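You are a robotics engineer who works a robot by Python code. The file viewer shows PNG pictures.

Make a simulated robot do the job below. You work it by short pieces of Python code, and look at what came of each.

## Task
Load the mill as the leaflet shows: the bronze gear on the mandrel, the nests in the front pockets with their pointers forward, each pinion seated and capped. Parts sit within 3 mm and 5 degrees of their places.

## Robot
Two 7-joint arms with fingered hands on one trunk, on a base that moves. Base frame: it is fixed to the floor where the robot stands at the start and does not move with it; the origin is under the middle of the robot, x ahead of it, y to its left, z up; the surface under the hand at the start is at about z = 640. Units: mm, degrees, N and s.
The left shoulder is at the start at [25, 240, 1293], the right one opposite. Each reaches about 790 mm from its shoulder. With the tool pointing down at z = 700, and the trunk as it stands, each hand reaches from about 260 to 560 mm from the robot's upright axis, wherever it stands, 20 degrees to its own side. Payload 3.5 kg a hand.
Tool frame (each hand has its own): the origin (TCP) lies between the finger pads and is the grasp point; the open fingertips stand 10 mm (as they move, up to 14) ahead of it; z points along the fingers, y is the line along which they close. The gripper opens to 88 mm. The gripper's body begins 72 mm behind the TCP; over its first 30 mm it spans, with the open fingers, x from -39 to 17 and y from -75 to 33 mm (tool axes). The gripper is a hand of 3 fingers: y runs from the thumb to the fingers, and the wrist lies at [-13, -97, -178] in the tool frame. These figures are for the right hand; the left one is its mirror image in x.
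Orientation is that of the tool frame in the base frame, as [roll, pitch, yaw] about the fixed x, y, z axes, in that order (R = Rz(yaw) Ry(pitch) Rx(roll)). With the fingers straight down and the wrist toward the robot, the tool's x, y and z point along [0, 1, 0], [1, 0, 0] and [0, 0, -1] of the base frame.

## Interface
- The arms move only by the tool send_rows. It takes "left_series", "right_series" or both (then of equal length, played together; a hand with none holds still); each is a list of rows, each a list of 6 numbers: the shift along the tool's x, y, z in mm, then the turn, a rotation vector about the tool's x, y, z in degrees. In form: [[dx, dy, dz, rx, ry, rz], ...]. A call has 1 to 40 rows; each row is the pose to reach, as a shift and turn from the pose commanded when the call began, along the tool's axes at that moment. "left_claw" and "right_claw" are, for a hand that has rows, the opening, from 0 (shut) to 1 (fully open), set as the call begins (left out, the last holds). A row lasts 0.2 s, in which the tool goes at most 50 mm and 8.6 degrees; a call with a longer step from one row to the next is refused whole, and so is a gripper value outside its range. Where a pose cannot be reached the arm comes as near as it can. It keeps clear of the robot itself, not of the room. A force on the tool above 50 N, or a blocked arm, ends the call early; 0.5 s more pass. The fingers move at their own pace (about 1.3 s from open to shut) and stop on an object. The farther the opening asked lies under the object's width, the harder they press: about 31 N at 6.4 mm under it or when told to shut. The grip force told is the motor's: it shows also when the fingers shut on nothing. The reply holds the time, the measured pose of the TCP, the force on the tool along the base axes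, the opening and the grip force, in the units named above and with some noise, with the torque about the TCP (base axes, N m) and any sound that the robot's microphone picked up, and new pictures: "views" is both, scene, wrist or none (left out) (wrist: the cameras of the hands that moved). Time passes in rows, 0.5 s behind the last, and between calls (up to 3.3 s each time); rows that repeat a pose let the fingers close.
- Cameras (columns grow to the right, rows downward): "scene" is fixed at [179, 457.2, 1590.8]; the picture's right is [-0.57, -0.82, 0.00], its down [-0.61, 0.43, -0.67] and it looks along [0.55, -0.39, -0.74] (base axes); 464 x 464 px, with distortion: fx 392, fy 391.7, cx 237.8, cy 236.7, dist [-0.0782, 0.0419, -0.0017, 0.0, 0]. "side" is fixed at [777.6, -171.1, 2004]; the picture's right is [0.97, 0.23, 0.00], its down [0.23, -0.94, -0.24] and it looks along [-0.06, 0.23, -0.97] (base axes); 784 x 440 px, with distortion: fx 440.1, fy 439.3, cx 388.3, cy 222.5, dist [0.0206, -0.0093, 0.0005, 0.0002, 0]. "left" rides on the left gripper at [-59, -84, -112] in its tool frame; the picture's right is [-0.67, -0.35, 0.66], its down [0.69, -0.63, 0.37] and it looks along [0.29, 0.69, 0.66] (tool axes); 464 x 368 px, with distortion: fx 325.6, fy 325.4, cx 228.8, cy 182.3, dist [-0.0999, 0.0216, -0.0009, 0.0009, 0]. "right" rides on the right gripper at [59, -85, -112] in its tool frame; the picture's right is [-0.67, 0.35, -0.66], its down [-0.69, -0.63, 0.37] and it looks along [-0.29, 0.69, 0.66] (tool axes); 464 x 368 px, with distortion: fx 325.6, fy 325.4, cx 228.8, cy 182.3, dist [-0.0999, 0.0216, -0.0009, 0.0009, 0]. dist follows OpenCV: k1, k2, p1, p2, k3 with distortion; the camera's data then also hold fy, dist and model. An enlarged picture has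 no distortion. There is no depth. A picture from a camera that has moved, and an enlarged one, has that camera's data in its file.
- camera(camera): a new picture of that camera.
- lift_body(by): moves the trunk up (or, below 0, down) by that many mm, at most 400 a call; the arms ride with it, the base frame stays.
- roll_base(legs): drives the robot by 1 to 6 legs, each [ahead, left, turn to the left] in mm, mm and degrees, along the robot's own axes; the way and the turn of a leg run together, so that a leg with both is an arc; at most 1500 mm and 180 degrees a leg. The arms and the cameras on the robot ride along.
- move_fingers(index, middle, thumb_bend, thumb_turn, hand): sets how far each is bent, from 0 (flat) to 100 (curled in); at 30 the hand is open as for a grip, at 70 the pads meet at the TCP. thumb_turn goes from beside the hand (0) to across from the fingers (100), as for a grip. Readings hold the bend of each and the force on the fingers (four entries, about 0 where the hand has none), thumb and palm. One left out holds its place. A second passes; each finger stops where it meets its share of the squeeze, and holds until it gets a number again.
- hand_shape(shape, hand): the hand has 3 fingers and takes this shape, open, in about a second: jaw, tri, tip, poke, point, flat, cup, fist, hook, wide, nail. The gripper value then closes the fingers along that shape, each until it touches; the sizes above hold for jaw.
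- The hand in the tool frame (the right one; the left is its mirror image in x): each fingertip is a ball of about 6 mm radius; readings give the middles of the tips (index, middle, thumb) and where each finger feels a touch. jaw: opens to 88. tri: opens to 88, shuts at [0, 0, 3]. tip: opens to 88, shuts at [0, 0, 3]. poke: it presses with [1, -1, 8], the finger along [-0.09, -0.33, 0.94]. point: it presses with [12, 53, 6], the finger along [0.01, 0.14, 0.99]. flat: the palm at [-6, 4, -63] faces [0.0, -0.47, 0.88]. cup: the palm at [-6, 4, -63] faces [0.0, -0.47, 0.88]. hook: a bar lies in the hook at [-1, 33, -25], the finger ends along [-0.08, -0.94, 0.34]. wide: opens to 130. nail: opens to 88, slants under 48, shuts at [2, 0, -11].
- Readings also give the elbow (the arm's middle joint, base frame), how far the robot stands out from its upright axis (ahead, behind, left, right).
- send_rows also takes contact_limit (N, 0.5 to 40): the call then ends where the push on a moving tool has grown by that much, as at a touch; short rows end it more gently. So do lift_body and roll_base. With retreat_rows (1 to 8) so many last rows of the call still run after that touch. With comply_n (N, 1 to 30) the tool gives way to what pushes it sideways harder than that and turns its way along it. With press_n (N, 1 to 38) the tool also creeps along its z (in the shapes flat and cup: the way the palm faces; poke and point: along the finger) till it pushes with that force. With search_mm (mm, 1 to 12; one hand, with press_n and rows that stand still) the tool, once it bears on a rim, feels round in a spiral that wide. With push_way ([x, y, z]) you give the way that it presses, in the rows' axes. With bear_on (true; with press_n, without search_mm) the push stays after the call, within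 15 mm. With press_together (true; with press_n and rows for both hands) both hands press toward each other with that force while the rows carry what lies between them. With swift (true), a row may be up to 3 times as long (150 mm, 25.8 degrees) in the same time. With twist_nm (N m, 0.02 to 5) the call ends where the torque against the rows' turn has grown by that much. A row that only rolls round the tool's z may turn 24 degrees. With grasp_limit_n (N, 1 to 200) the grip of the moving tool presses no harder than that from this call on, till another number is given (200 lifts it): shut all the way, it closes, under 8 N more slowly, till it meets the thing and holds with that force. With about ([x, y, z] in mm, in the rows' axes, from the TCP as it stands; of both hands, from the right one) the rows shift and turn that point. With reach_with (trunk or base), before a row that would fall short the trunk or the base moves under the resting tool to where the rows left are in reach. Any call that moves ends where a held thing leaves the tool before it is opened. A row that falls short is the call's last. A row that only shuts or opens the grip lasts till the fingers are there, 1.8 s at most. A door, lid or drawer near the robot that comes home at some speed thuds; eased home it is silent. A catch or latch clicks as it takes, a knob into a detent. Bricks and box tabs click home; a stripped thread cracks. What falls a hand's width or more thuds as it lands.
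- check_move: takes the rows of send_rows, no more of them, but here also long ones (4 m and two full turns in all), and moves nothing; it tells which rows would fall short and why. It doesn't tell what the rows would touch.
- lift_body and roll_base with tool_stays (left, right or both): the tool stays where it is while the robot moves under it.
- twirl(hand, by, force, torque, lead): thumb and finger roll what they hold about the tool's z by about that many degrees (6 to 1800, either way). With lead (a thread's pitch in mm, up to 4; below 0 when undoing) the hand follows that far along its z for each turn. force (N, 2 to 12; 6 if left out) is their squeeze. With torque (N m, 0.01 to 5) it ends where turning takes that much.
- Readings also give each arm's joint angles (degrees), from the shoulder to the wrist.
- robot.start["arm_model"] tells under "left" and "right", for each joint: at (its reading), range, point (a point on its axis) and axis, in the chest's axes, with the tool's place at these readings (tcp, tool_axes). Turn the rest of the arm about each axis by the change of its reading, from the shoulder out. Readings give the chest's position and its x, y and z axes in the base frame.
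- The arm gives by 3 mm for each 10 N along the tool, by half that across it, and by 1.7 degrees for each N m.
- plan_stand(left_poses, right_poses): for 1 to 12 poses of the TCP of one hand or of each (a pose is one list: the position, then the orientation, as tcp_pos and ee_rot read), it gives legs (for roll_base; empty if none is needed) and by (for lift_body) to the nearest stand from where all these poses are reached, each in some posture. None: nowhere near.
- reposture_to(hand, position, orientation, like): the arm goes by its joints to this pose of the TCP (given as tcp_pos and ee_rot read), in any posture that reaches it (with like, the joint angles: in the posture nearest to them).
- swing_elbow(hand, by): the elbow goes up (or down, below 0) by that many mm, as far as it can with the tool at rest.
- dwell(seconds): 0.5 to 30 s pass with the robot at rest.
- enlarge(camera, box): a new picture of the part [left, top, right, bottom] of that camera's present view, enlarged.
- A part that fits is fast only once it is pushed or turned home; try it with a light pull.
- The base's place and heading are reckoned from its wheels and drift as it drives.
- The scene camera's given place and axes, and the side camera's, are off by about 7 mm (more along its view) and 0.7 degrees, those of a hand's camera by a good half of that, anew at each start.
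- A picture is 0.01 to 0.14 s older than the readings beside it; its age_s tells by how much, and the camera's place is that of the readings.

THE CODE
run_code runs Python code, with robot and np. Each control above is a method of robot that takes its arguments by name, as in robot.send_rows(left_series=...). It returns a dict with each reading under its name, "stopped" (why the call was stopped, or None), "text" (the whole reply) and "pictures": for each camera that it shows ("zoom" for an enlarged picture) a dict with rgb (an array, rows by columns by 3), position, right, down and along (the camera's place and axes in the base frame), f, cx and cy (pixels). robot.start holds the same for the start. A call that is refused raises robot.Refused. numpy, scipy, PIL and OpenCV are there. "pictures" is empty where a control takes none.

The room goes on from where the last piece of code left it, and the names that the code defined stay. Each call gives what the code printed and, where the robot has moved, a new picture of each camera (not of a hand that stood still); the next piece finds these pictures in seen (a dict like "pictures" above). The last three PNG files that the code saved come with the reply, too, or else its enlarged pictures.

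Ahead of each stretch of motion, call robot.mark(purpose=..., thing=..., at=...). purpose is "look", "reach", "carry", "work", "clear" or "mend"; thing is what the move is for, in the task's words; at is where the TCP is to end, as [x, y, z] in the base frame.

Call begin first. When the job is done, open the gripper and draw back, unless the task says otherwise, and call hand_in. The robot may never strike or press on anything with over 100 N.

Request:
begin()

```text
The code runs in /workdir/runs/start0.
time_s: 0.0
left_tcp_pos: [391.5, 255.3, 1118.0]
left_ee_rot: [-179.9, 0.0, 90.1]
left_wrist_force: [-0.4, -0.7, 0.1]
left_ft_torque: [-0.02, 0.0, -0.01]
left_grip_width: 87.6
left_gripper_force: 0.1
left_shape: jaw
left_bend: [30.0, 30.0, 30.0, 97.0]
left_finger forces: [0.0, 0.0, 0.0, 0.1, 0.0, 0.1]
left_fingertips: [[-4.9, 48.5, 1.2], [8.8, 49.7, 2.8], [0.1, -49.8, 0.3]]
left_joint angles: [25.4, 48.0, -7.4, 137.1, 93.1, -135.5, 95.3]
left_elbow: [159.9, 450.3, 1122.1]
right_tcp_pos: [399.7, -66.3, 1061.2]
right_ee_rot: [-179.9, 0.0, 89.9]
right_wrist_force: [0.0, -0.4, -0.1]
right_ft_torque: [-0.02, -0.04, 0.01]
right_grip_width: 87.5
right_gripper_force: 0.1
right_shape: jaw
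right_bend: [30.0, 30.0, 30.0, 97.0]
right_finger forces: [0.0, 0.0, 0.1, 0.0, 0.0, 0.0]
right_fingertips: [[5.2, 49.1, 1.6], [-8.8, 50.6, 2.8], [-0.1, -49.9, 1.1]]
right_joint angles: [22.0, -7.9, -22.7, 124.7, 40.7, -145.8, 77.6]
right_elbow: [143.1, -177.6, 1020.2]
trunk travel left (down, up): [-366.0, 89.0]
robot x, y, heading: [-0.5, 2.3, -0.1]
stands out: [463.0, 230.0, 526.0, 305.0]
chest position: [-21.4, 1.1, 1291.7]
chest axes: [[0.9997, 0.0, -0.024], [0.0, 1.0, -0.0011], [0.024, 0.0011, 0.9997]]
at 0 s; pictures: scene, right, left, side
```

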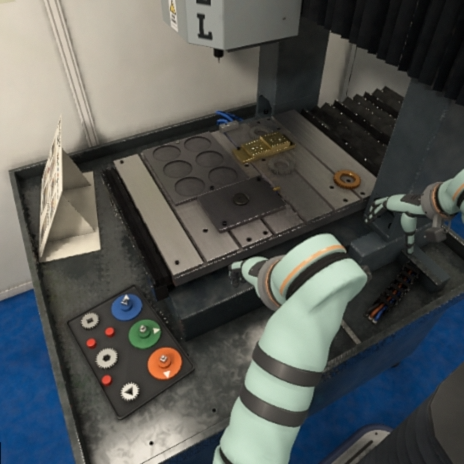

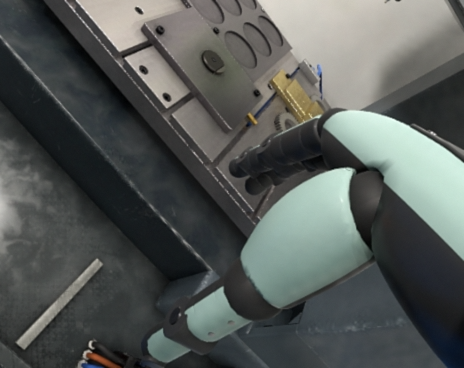

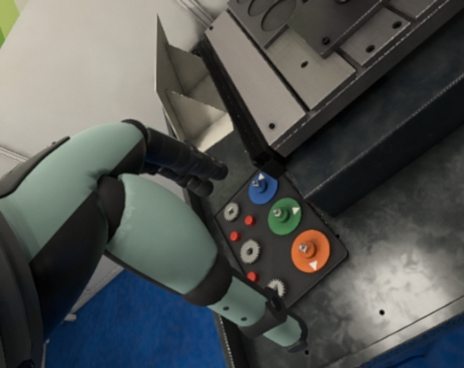

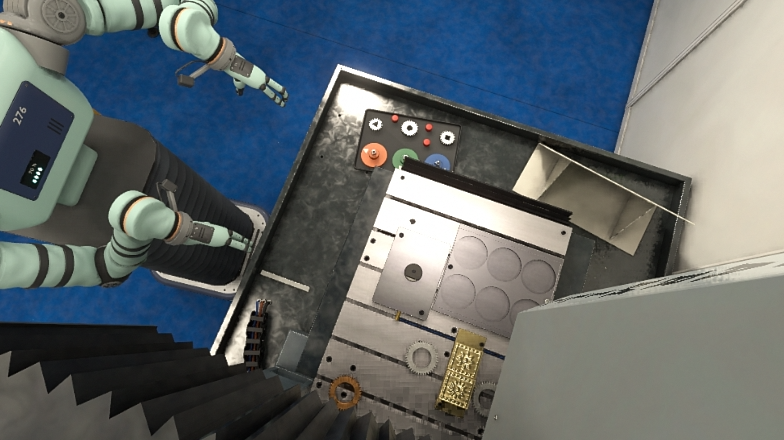

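```python
from PIL import Image
import cv2, json
print(robot.start.keys())
for k,v in robot.start['pictures'].items():
    print(k,{a:(b if a!='rgb' else b.shape) for a,b in v.items()})
print(robot.start['arm_model'])
def Z(cam,box,name=None):
    r=robot.enlarge(camera=cam,box=box)
    p=r['pictures']['zoom']
    if name: Image.fromarray(p['rgb']).save(name)
    return p
z1=Z('scene',[20,105,130,275],'a.png')
z2=Z('scene',[55,275,205,425],'b.png')
z3=Z('scene',[130,100,380,260],'c.png')
print({a:(b if a!='rgb' else b.shape) for a,b in z1.items()})
```

```text
dict_keys(['stopped', 'text', 'time_s', 'left_tcp_pos', 'left_ee_rot', 'left_wrist_force', 'left_ft_torque', 'left_grip_width', 'left_gripper_force', 'left_shape', 'left_bend', 'left_finger forces', 'left_fingertips', 'left_joint angles', 'left_elbow', 'right_tcp_pos', 'right_ee_rot', 'right_wrist_force', 'right_ft_torque', 'right_grip_width', 'right_gripper_force', 'right_shape', 'right_bend', 'right_finger forces', 'right_fingertips', 'right_joint angles', 'right_elbow', 'trunk travel left (down, up)', 'robot x, y, heading', 'stands out', 'chest position', 'chest axes', 'pictures', 'arm_model'])
scene {'position': array([ 179. ,  457.2, 1590.8]), 'right': array([-0.575 , -0.8182,  0.    ]), 'down': array([-0.6068,  0.4264, -0.6708]), 'along': array([ 0.5488, -0.3857, -0.7417]), 'f': 392.0, 'cx': 237.8, 'cy': 236.7, 'fy': 391.7, 'dist': array([-0.0782,  0.0419, -0.0017,  0.    ,  0.    ]), 'model': 'radial', 'age_s': 0.046, 'rgb': (464, 464, 3)}
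right {'position': array([ 315.2,   -7.1, 1173.2]), 'right': array([ 0.3499, -0.6693,  0.6554]), 'down': array([-0.6298, -0.686 , -0.3642]), 'along': array([ 0.6934, -0.2854, -0.6617]), 'f': 325.6, 'cx': 228.8, 'cy': 182.3, 'fy': 325.4, 'dist': array([-0.0999,  0.0216, -0.0009,  0.0009,  0.    ]), 'model': 'radial', 'age_s': 0.023, 'rgb': (368, 464, 3)}
left {'position': array([ 307. ,  197.8, 1229.4]), 'right': array([-0.3496, -0.6711, -0.6538]), 'down': array([-0.63  ,  0.6849, -0.3661]), 'along': array([ 0.6934,  0.2838, -0.6623]), 'f': 325.6, 'cx': 228.8, 'cy': 182.3, 'fy': 325.4, 'dist': array([-0.0999,  0.0216, -0.0009,  0.0009,  0.    ]), 'model': 'radial', 'age_s': 0.044, 'rgb': (368, 464, 3)}
side {'position': array([ 777.6, -171.1, 2004. ]), 'right': array([0.9724, 0.2334, 0.    ]), 'down': array([ 0.2268, -0.9447, -0.2368]), 'along': array([-0.0553,  0.2303, -0.9715]), 'f': 440.1, 'cx': 388.3, 'cy': 222.5, 'fy': 439.3, 'dist': array([ 0.0206, -0.0093,  0.0005,  0.0002,  0.    ]), 'model': 'radial', 'age_s': 0.035, 'rgb': (440, 784, 3)}
{'left': {'at': [25.37, 48.0, -7.44, 137.06, 93.1, -135.54, 95.28], 'range': [[-66.0, 170.0], [-23.0, 147.0], [-147.0, 147.0], [2.0, 144.0], [-164.0, 164.0], [-164.0, 164.0], [-172.0, 172.0]], 'point': [[38.0, 171.6, 1.3], [46.5, 238.4, 3.3], [79.9, 303.4, -49.9], [184.3, 448.8, -164.8], [244.0, 396.9, -110.5], [313.8, 266.1, 15.2], [348.0, 266.2, -27.9]], 'axis': [[0.0005, -0.955, -0.2966], [0.9029, -0.1271, 0.4106], [-0.3689, -0.7193, 0.5886], [0.1018, -0.6607, -0.7437], [-0.3594, 0.6727, -0.6468], [-0.9866, 0.0794, -0.1426], [-0.6204, -0.001, 0.7843]], 'slides': [False, False, False, False, False, False, False], 'tcp': [414.9, 253.7, -160.3], 'tool_axes': [[-0.0004, 1.0, 0.001], [0.9997, 0.0004, 0.0235], [0.0235, 0.001, -0.9997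]]}, 'right': {'at': [22.05, -7.89, -22.65, 124.67, 40.71, -145.79, 77.61], 'range': [[-66.0, 170.0], [-23.0, 147.0], [-147.0, 147.0], [2.0, 144.0], [-164.0, 164.0], [-164.0, 164.0], [-172.0, 172.0]], 'point': [[38.0, -174.4, 1.0], [45.5, -241.4, 2.3], [76.3, -227.1, -81.4], [171.2, -180.0, -265.9], [234.3, -140.5, -205.4], [323.4, -81.2, -43.1], [357.5, -81.2, -86.3]], 'axis': [[-0.0004, -0.9557, 0.2945], [-0.9263, -0.1106, -0.3601], [0.3414, 0.1579, -0.9266], [0.5038, -0.863, 0.0386], [0.4584, 0.305, 0.8348], [0.9735, -0.1864, 0.1327], [0.6207, 0.0001, -0.7841]], 'slides': [False, False, False, False, False, False, False], 'tcp': [424.5, -68.5, -218.6], 'tool_axes': [[0.0005, 1.0, 0.0006], [0.9997, -0.0005, 0.0238], [0.0238, 0.0006, -0.9997]]}}
{'position': array([ 179. ,  457.2, 1590.8]), 'right': array([-0.575 , -0.8182,  0.    ]), 'down': array([-0.6068,  0.4264, -0.6708]), 'along': array([ 0.5488, -0.3857, -0.7417]), 'f': 1043.5, 'cx': 656.6, 'cy': 359.0, 'age_s': 0.046, 'rgb': (464, 464, 3)}
at 0 s; pictures: a.png, b.png, c.png
```

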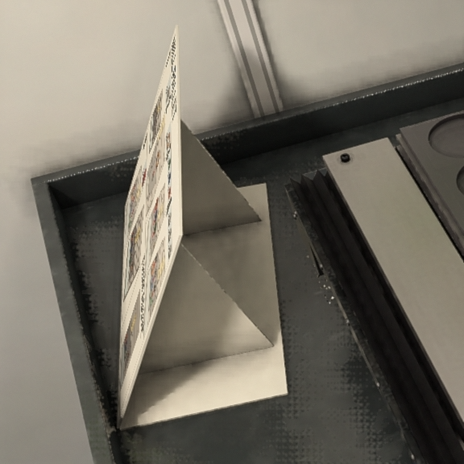

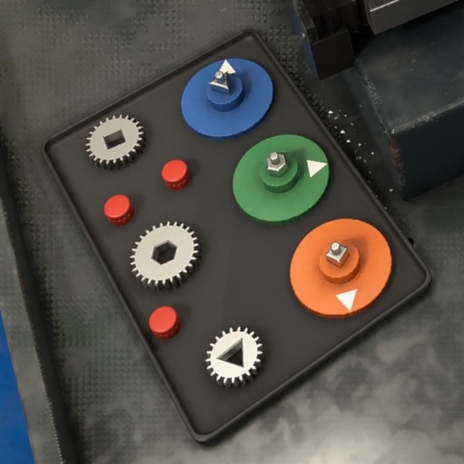

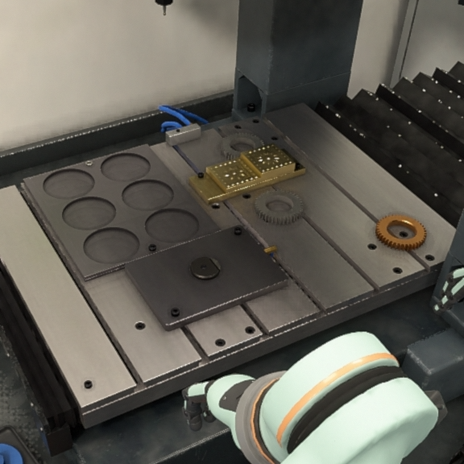

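```python
z1=Z('scene',[15,115,90,190],'a.png')
z2=Z('scene',[15,175,90,250],'b.png')
z3=Z('side',[490,120,710,270],'c.png')
```

```text
at 0 s; pictures: a.png, b.png, c.png
```

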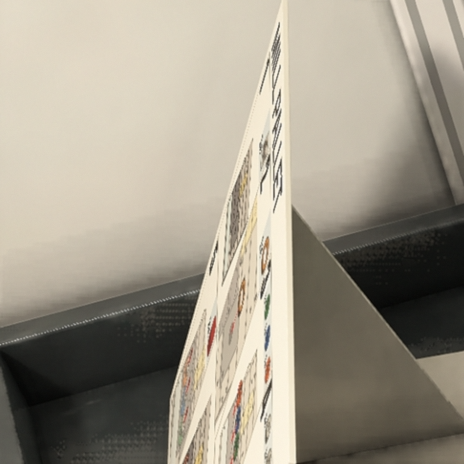

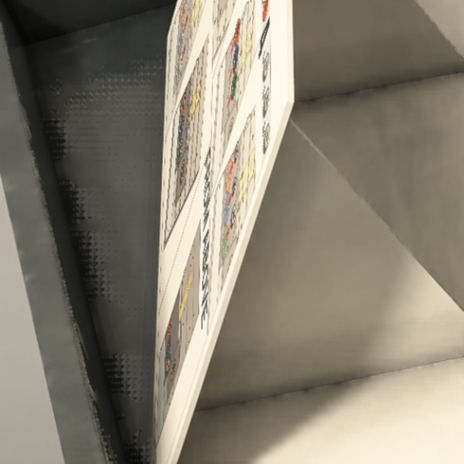

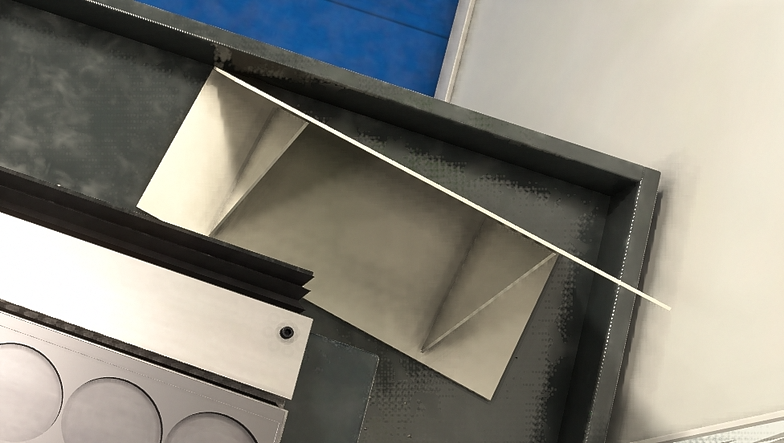

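```python
z1=Z('side',[345,95,475,185],'a.png')
z2=Z('side',[360,205,570,345],'b.png')
z3=Z('side',[305,310,515,430],'c.png')
```

```text
at 0 s; pictures: a.png, b.png, c.png
```

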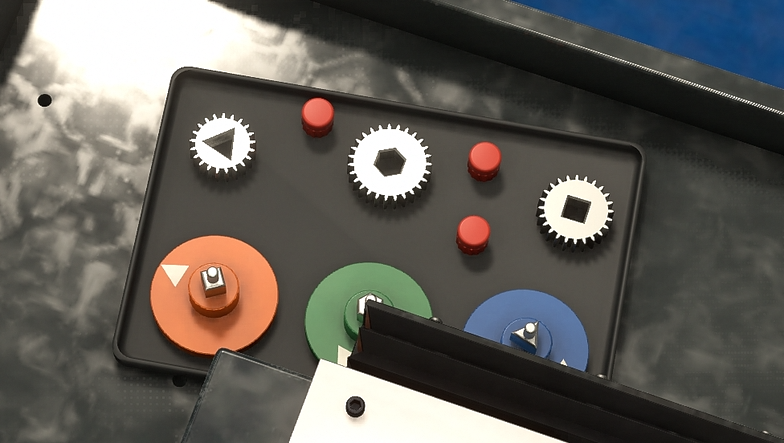

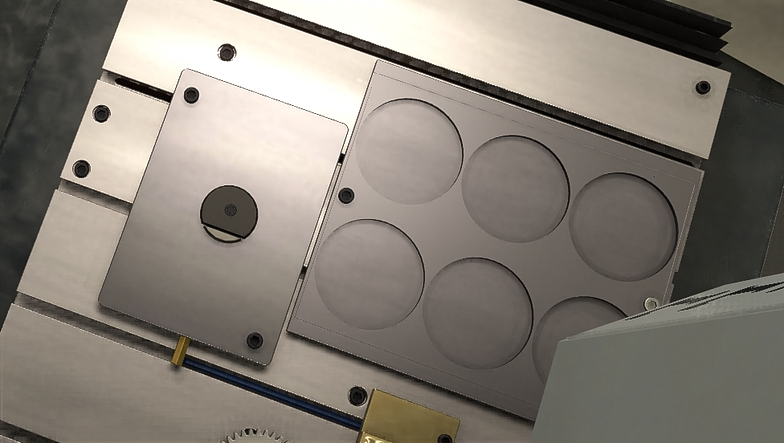

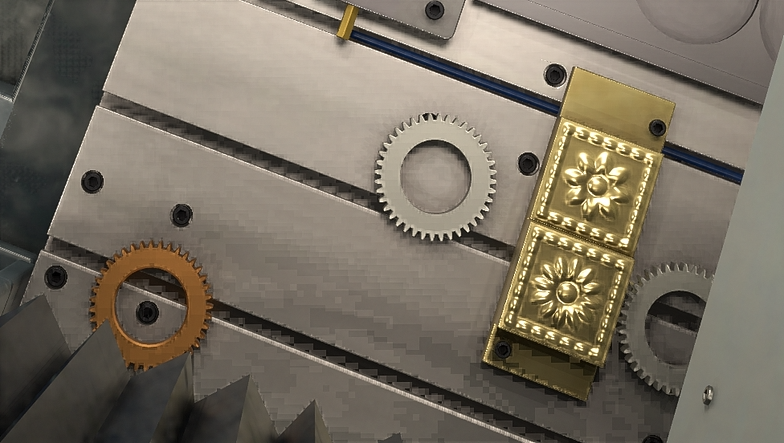

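```python
from scipy.spatial.transform import Rotation as Rot
from scipy.optimize import least_squares
np.set_printoptions(precision=2,suppress=True,linewidth=160)
def Kof(p):
    return np.array([[p['f'],0,p['cx']],[0,p.get('fy',p['f']),p['cy']],[0,0,1.]])
def Rof(p):
    M=np.array([p['right'],p['down'],p['along']],float)
    u,s,vt=np.linalg.svd(M); return u@vt
def ray(p,uv):
    d=np.array(p.get('dist',np.zeros(5)),float)
    n=cv2.undistortPointsIter(np.array([[uv]],float),Kof(p),d,None,None,(cv2.TERM_CRITERIA_COUNT|cv2.TERM_CRITERIA_EPS,50,1e-9))[0,0]
    v=Rof(p).T@np.array([n[0],n[1],1]); return np.array(p['position'],float),v/np.linalg.norm(v)
def onz(p,uv,z):
    o,v=ray(p,uv); return o+v*(z-o[2])/v[2]
def proj(p,X):
    X=np.atleast_2d(np.array(X,float)); c=(X-np.array(p['position']))@Rof(p).T
    d=np.array(p.get('dist',np.zeros(5)),float)
    x=c[:,0]/c[:,2];y=c[:,1]/c[:,2];r2=x*x+y*y
    k=1+d[0]*r2+d[1]*r2*r2+d[4]*r2**3
    xd=x*k+2*d[2]*x*y+d[3]*(r2+2*x*x); yd=y*k+d[2]*(r2+2*y*y)+2*d[3]*x*y
    return np.stack([p['f']*xd+p['cx'],p.get('fy',p['f'])*yd+p['cy']],1)
def tri(*obs):
    A=np.zeros((3,3));b=np.zeros(3);rs=[]
    for p,uv in obs:
        o,v=ray(p,uv);M=np.eye(3)-np.outer(v,v);A+=M;b+=M@o;rs.append((o,M))
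    X=np.linalg.solve(A,b); return X,np.array([np.linalg.norm(M@(X-o)) for o,M in rs])
S0=robot.start['pictures']
sc_leaf=Z('scene',[20,105,130,275]); sc_tray=Z('scene',[55,275,205,425]); sc_tab=Z('scene',[130,100,380,260])
sd_leaf=Z('side',[490,120,710,270]); sd_tray=Z('side',[345,95,475,185]); sd_fix=Z('side',[360,205,570,345]); sd_gear=Z('side',[305,310,515,430])
for n,a,b in [('pin tri',(235,355),(223,143)),('pin hex',(165,253),(389,161)),('pin sq',(115,139),(575,209)),('cap1',(164,319),(318,112)),('cap2',(118,207),(484,157)),('cap3',(175,171),(473,231)),('orange pin',(336,247),(213,272)),('blue pin',(219,75),(530,328)),('or ptr',(347,299),(176,273))]:
    print(n,*tri((sc_tray,a),(sd_tray,b)))
for n,a,b in [('mandrel',(205,266),(230,210)),('bolt1',(175,311),(191,95)),('bolt2',(238,230),(255,341)),('bolt3',(152,247),(346,195)),('pk1',(112,244),(409,151)),('pk2',(170,225),(369,273)),('pk3',(89,212),(515,188)),('pk4',(147,194),(477,312)),('pk5',(68,183),(623,226)),('b',(88,383),None)]:
    if b: print(n,*tri((sc_tab,a),(sd_fix,b)))
print('bronze',*tri((sc_tab,(401,230)),(sd_gear,(152,306))))
print('steel',*tri((sc_tab,(279,205)),(sd_gear,(435,177))))
print('leaf top far',*tri((sc_leaf,(177,26)),(sd_leaf,(669,308))))
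print('leaf bottom near',*tri((sc_leaf,(119,428)),(sd_leaf,(216,69))))
print('leaf base near',*tri((sc_leaf,(287,394)),(sd_leaf,(137,207))))
print('leaf base far',*tri((sc_leaf,(266,184)),(sd_leaf,(490,399))))
z=Z('left',[200,160,360,320],'a.png')
z=Z('scene',[215,175,265,225],'b.png')
z=Z('right',[180,25,260,105],'c.png')
```

```text
pin tri [589.95 463.33 682.51] [9.32 9.32]
pin hex [699.43 475.94 682.64] [8.56 8.56]
pin sq [825.92 471.59 680.65] [7.94 7.94]
cap1 [645.99 497.38 686.99] [8.65 8.65]
cap2 [759.79 492.61 684.11] [8.26 8.26]
cap3 [764.36 440.13 682.77] [8.7 8.7]
orange pin [609.73 361.44 709.57] [9.5 9.5]
blue pin [814.32 371.58 708.35] [8.56 8.56]
or ptr [582.23 370.35 674.17] [10.7 10.7]
mandrel [812.22  -7.73 876.93] [8.46 8.46]
bolt1 [760.41  78.85 876.24] [9.54 9.54]
bolt2 [ 855.77 -103.56  870.35] [9.65 9.65]
bolt3 [902.    28.04 867.72] [8.51 8.51]
pk1 [944.45  75.31 867.34] [7.37 7.37]
pk2 [934.52 -28.1  862.68] [9.96 9.96]
pk3 [1034.93   65.45  866.59] [7.15 7.15]
pk4 [1024.14  -39.65  863.78] [8.38 8.38]
pk5 [1126.38   55.38  864.91] [6.88 6.88]
bronze [ 719.16 -332.3   855.4 ] [12.77 12.77]
steel [ 881.23 -209.88  856.34] [10.5 10.5]
leaf top far [1473.6   267.66  910.31] [2.67 2.67]
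leaf bottom near [1122.86  527.88  663.5 ] [6.1 6.1]
leaf base near [1067.07  352.11  656.97] [7.42 7.42]
leaf base far [1462.71  229.01  653.79] [5.21 5.21]
at 0 s; pictures: a.png, b.png, c.png
```

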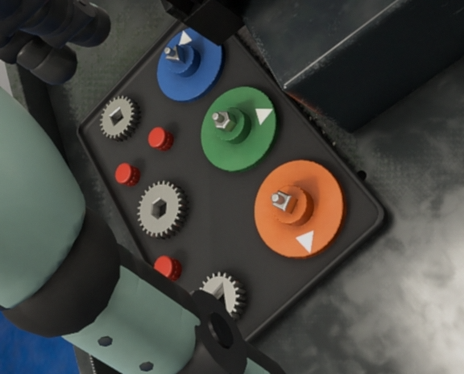

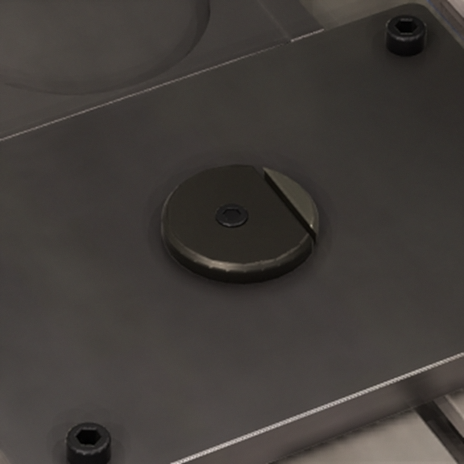

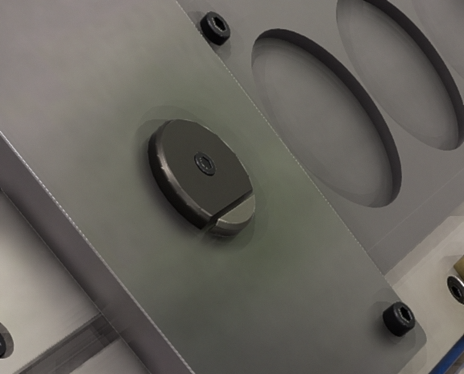

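```python
# virtual undistorted hi-res mosaic of scene camera
def mosaic(cam,box,step,scale,base,n=1,size=None):
    pass
sc=S0['scene']
quad=[(176,26),(182,236),(118,428),(125,210)]  # top far, top near, bottom near, bottom far in sc_leaf
def to_norm(p,uv): return np.array([(uv[0]-p['cx'])/p['f'],(uv[1]-p['cy'])/p['f']])
qn=np.array([to_norm(sc_leaf,q) for q in quad],np.float32)
W,H=1260,900
Hn=cv2.getPerspectiveTransform(np.float32([[0,0],[W,0],[W,H],[0,H]]),qn)
acc=np.zeros((H,W,3));wt=np.zeros((H,W))
rng=np.random.default_rng(0)
import time
t=time.time()
for y0 in range(105,250,20):
    for k in range(2):
        x0=25+rng.uniform(-3,3); yy=y0+rng.uniform(-3,3)
        p=Z('scene',[x0,yy,x0+50,yy+50])
        Hm=Kof(p)@Hn
        im=cv2.warpPerspective(p['rgb'].astype(np.float32),Hm,(W,H),flags=cv2.WARP_INVERSE_MAP|cv2.INTER_CUBIC)
        m=cv2.warpPerspective(np.pad(np.ones((456,456),np.float32),4),Hm,(W,H),flags=cv2.WARP_INVERSE_MAP|cv2.INTER_NEAREST)
        acc+=im*m[...,None];wt+=m
print(p['f'],time.time()-t)
out=np.clip(acc/np.maximum(wt,1e-6)[...,None],0,255).astype(np.uint8)
Image.fromarray(out).save('a.png')
```

```text
3458.7 9.820736408233643
at 0 s; pictures: a.png
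```

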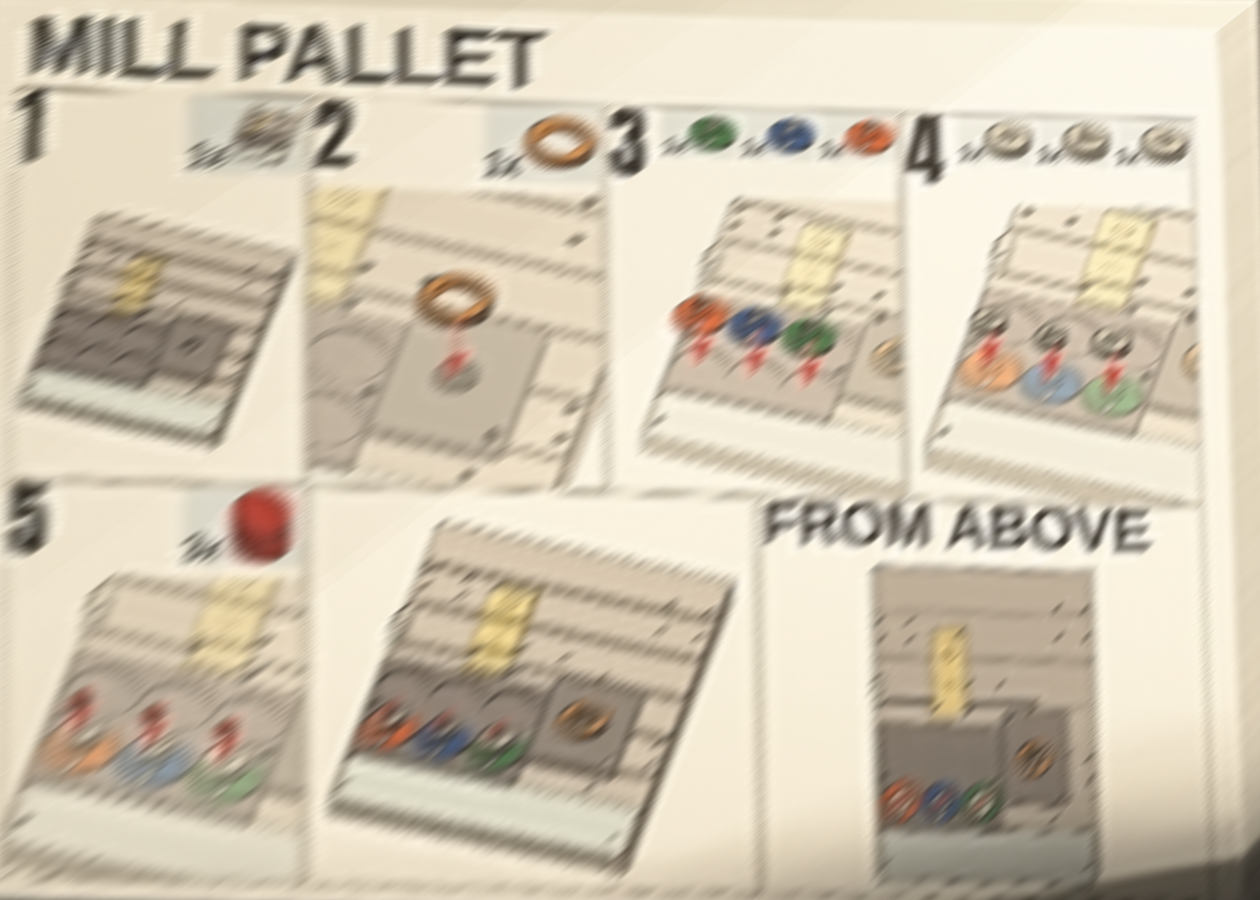

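```python
leaf=out.copy()
Image.fromarray(cv2.resize(S0['side']['rgb'],None,fx=2,fy=2,interpolation=cv2.INTER_CUBIC)).save('a.png')
Image.fromarray(cv2.resize(S0['scene']['rgb'],None,fx=2.5,fy=2.5,interpolation=cv2.INTER_CUBIC)).save('b.png')
Image.fromarray(cv2.resize(leaf[500:900,300:1150],None,fx=1.8,fy=1.8,interpolation=cv2.INTER_CUBIC)).save('c.png')
```

```text
at 0 s; pictures: a.png, b.png, c.png
```

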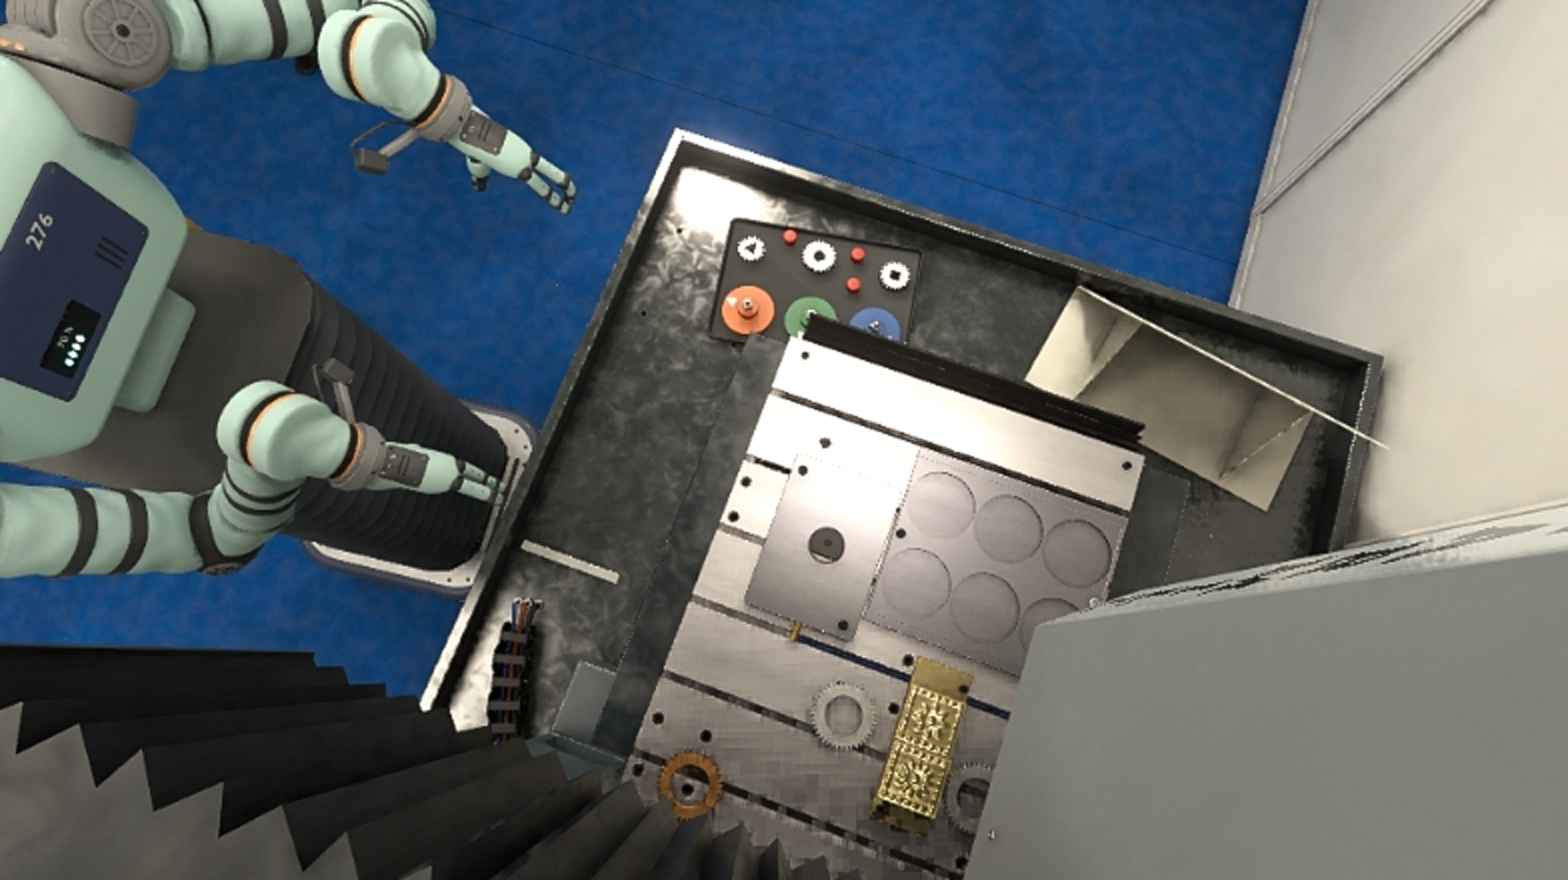

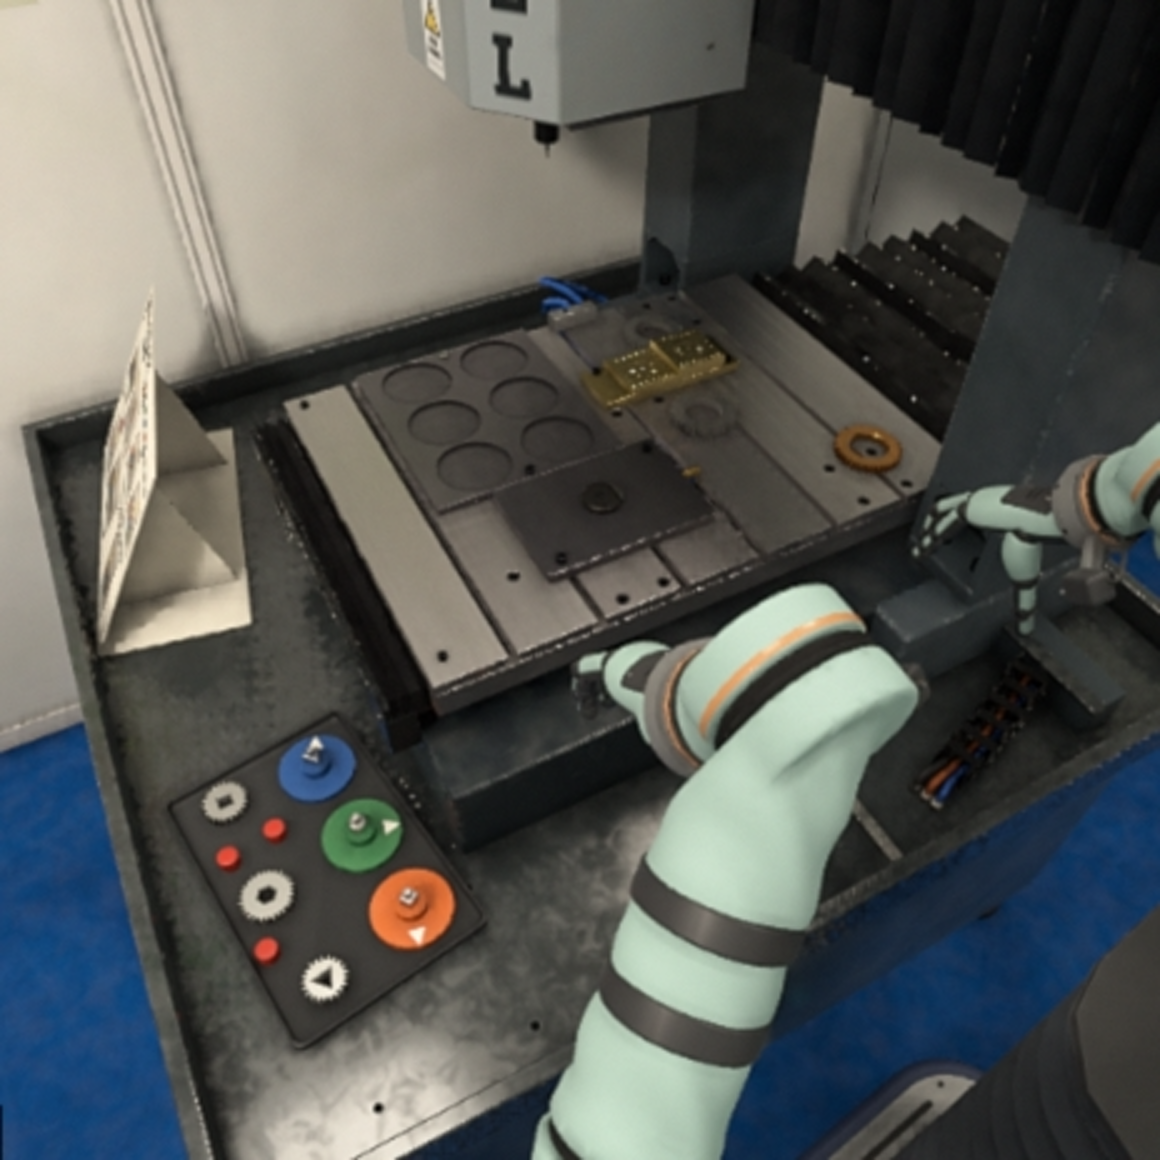

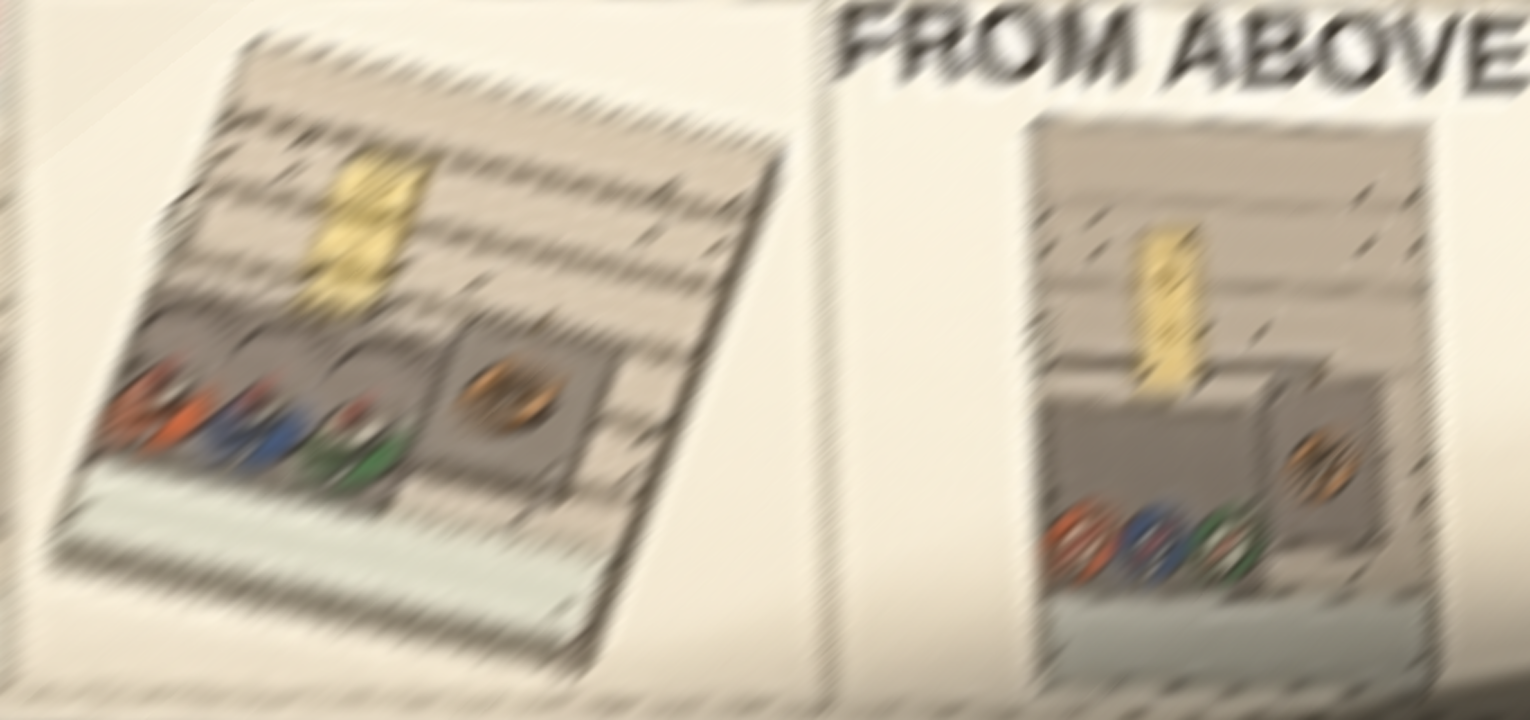

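```python
def pose(r,h):
    return np.array(r[h+'_tcp_pos'],float),Rot.from_euler('xyz',r[h+'_ee_rot'],degrees=True).as_matrix()
def tipsw(r,h):
    P,R=pose(r,h); return P+np.array(r[h+'_fingertips'])@R.T
def draw(p,pts,col=(0,255,255),im=None,rad=3,s=1):
    if im is None:
        im=p['rgb'].copy()
        if s!=1: im=cv2.resize(im,None,fx=s,fy=s,interpolation=cv2.INTER_CUBIC)
    for u in proj(p,pts):
        u=(u+0.5)*s-0.5
        if np.all(np.abs(u)<5000): cv2.circle(im,(int(round(u[0]*16)),int(round(u[1]*16))),int(rad*16),col,1 if rad>1 else -1,cv2.LINE_AA,4)
    return im
def save(im,n): Image.fromarray(im).save(n)
TL=tipsw(robot.start,'left');TR=tipsw(robot.start,'right')
print(TL,TR)
sd_L=Z('side',[190,45,320,120]); sd_R=Z('side',[150,200,280,275]); sc_R=Z('scene',[355,185,432,262]); sc_L=Z('scene',[215,235,292,312])
save(np.vstack([draw(sd_L,TL),draw(sd_R,TR)]),'a.png')
save(np.hstack([draw(sc_L,TL),draw(sc_R,TR)]),'b.png')
save(np.hstack([draw(S0['left'],TL,s=2),draw(S0['right'],TR,s=2)]),'c.png')
```

```text
[[ 440.01  250.48 1116.72]
 [ 441.18  264.19 1115.11]
 [ 341.7   255.31 1117.79]] [[ 448.81  -61.19 1059.51]
 [ 450.28  -75.19 1058.31]
 [ 349.8   -66.31 1060.19]]
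at 0 s; pictures: a.png, b.png, c.png
```

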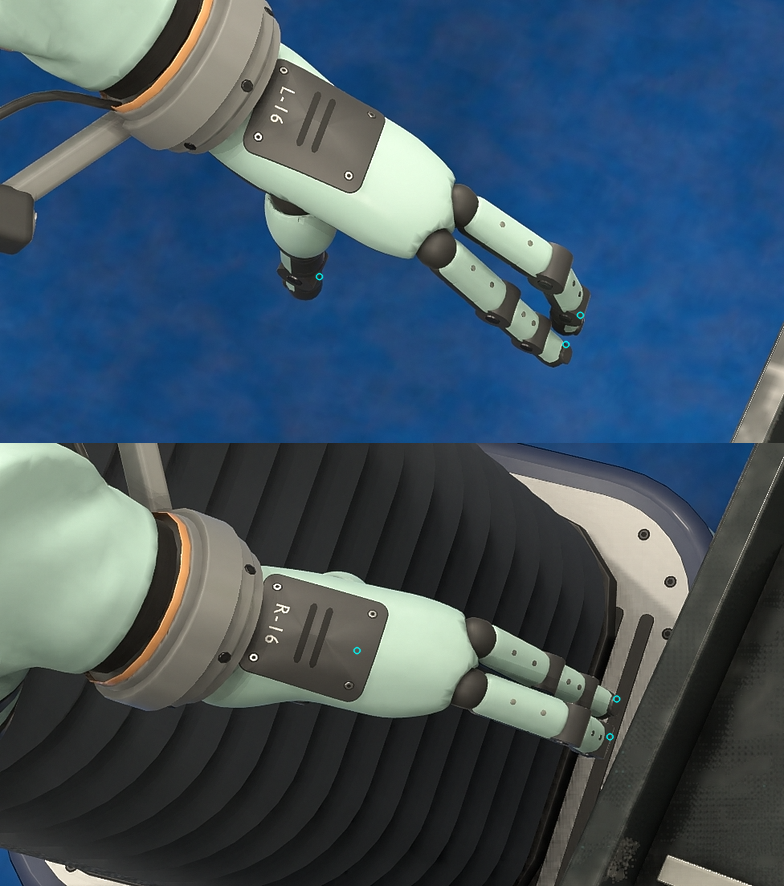

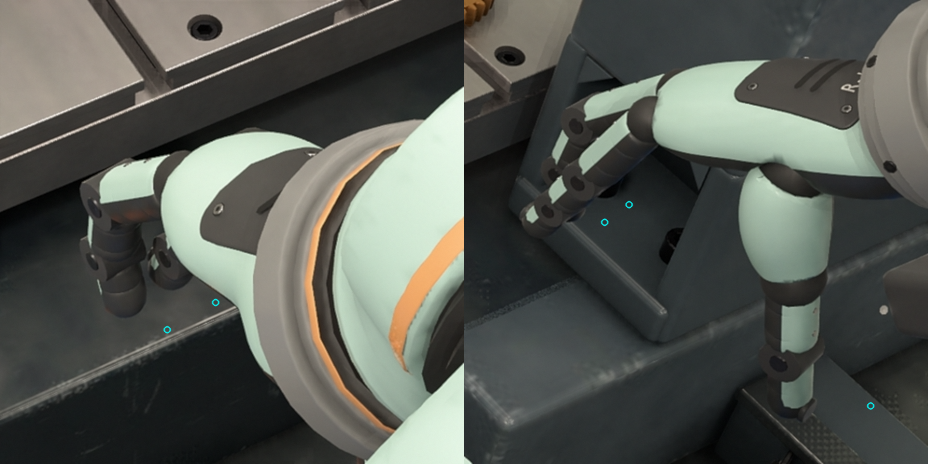

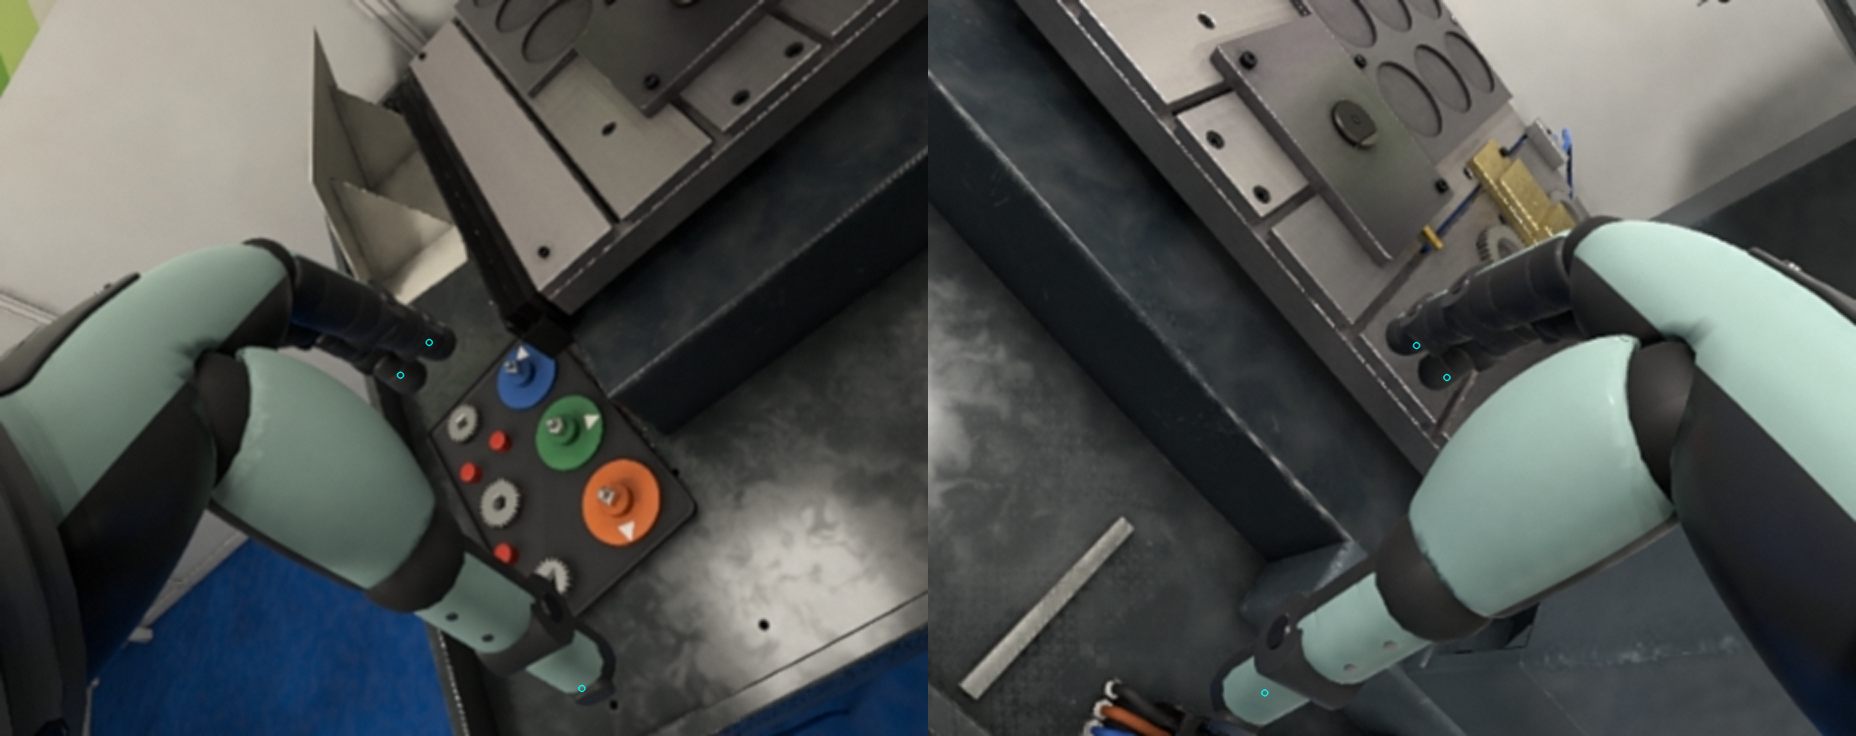

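```python
SZ={'scene':(464,464),'side':(784,440),'left':(464,368),'right':(464,368)}
def hires(cam,zoom=4):
    """undistorted mosaic of a whole camera view"""
    Wc,Hc=SZ[cam]; bw,bh=Wc/zoom,Hc/zoom
    base=robot.camera(camera=cam)['pictures'][cam]
    f=base['f']*zoom; m=int(20*zoom)
    Wm,Hm=Wc*zoom+2*m,Hc*zoom+2*m
    P={k:base[k] for k in ('position','right','down','along')}
    P.update(f=f,cx=base['cx']*zoom+m,cy=base['cy']*zoom+m)
    acc=np.zeros((Hm,Wm,3),np.float32);wt=np.zeros((Hm,Wm),np.float32)
    for x0 in np.linspace(0,Wc-bw,zoom+1):
        for y0 in np.linspace(0,Hc-bh,zoom+1):
            p=Z(cam,[x0,y0,x0+bw,y0+bh])
            M=(Kof(P)@np.linalg.inv(Kof(p)))[:2]
            w=np.pad(np.ones((p['rgb'].shape[0]-4,p['rgb'].shape[1]-4),np.float32),2)
            wm=cv2.warpAffine(w,M,(Wm,Hm))
            acc+=cv2.warpAffine(p['rgb'].astype(np.float32),M,(Wm,Hm),flags=cv2.INTER_CUBIC)*wm[...,None]; wt+=wm
    P['rgb']=np.clip(acc/np.maximum(wt,1e-6)[...,None],0,255).astype(np.uint8)
    return P
t=time.time()
HS={c:hires(c,5 if c in('scene','side') else 4) for c in SZ}
print(time.time()-t)
guess={'scene':dict(A=(177,262),B=(121.5,162),C=(205.5,230.5),D=(249,239.5),E=(265.5,232.5),b1=(224,222.5),b2=(258.5,179),b3=(212,187.5),M=(240,198),F=(331.5,187),G=(345.5,200),H=(362.5,193.5),P1=(151,443),P2=(214,410)),
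'side':dict(A=(402.5,177.5),B=(563.5,232.5),C=(412,221),D=(373,241),E=(366.5,258),b1=(401,235),b2=(421.5,312.5),b3=(450.5,266.5),M=(414,271.5),F=(353,368),G=(329,359),H=(319,385),P1=(339.5,115.5),P2=(321.5,156.5)),
'left':dict(A=(272,126),B=(211,28),C=(304,64),D=(370.5,48.5),E=(397,25),b1=(326,40),P1=(307,352),P2=(382,312)),
'right':dict(C=(139,10),D=(143.5,69.5),E=(166.5,97),b1=(160,30),b2=(257,93),b3=(216,30.5),M=(214,59.5))}
def conv(p,uv,q):
    o,v=ray(p,uv); return proj(q,o+v*1000)[0]
def montage(items,half=24,s=4,cols=7):
    tiles=[]
    for lab,p,uv in items:
        c=cv2.getRectSubPix(p['rgb'],(2*half+1,2*half+1),(float(uv[0]),float(uv[1])))
        c=c.astype(np.float32); lo,hi=np.percentile(c,0.5),np.percentile(c,99.5); c=(np.clip((c-lo)/(hi-lo+1e-6),0,1)**0.6*255).astype(np.uint8)
        c=cv2.resize(c,None,fx=s,fy=s,interpolation=cv2.INTER_CUBIC)
        m=c.shape[0]//2
        cv2.drawMarker(c,(m,m),(255,0,0),cv2.MARKER_CROSS,14,1)
        cv2.putText(c,lab,(2,14),cv2.FONT_HERSHEY_SIMPLEX,0.5,(0,255,255),1)
        tiles.append(np.pad(c,((0,200-c.shape[0] if c.shape[0]<200 else 2),(0,200-c.shape[1] if c.shape[1]<200 else 2),(0,0))))
    while len(tiles)%cols: tiles.append(np.zeros_like(tiles[0]))
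    return np.vstack([np.hstack(tiles[i:i+cols]) for i in range(0,len(tiles),cols)])
OB={c:{k:conv(S0[c],v,HS[c]) for k,v in g.items()} for c,g in guess.items()}
save(montage([(c+k,HS[c],v) for c in ('scene','side') for k,v in OB[c].items()]),'a.png')
save(montage([(c+k,HS[c],v) for c in ('left','right') for k,v in OB[c].items()]),'b.png')
```

```text
156.816059589386
at 0 s; pictures: a.png, b.png
```

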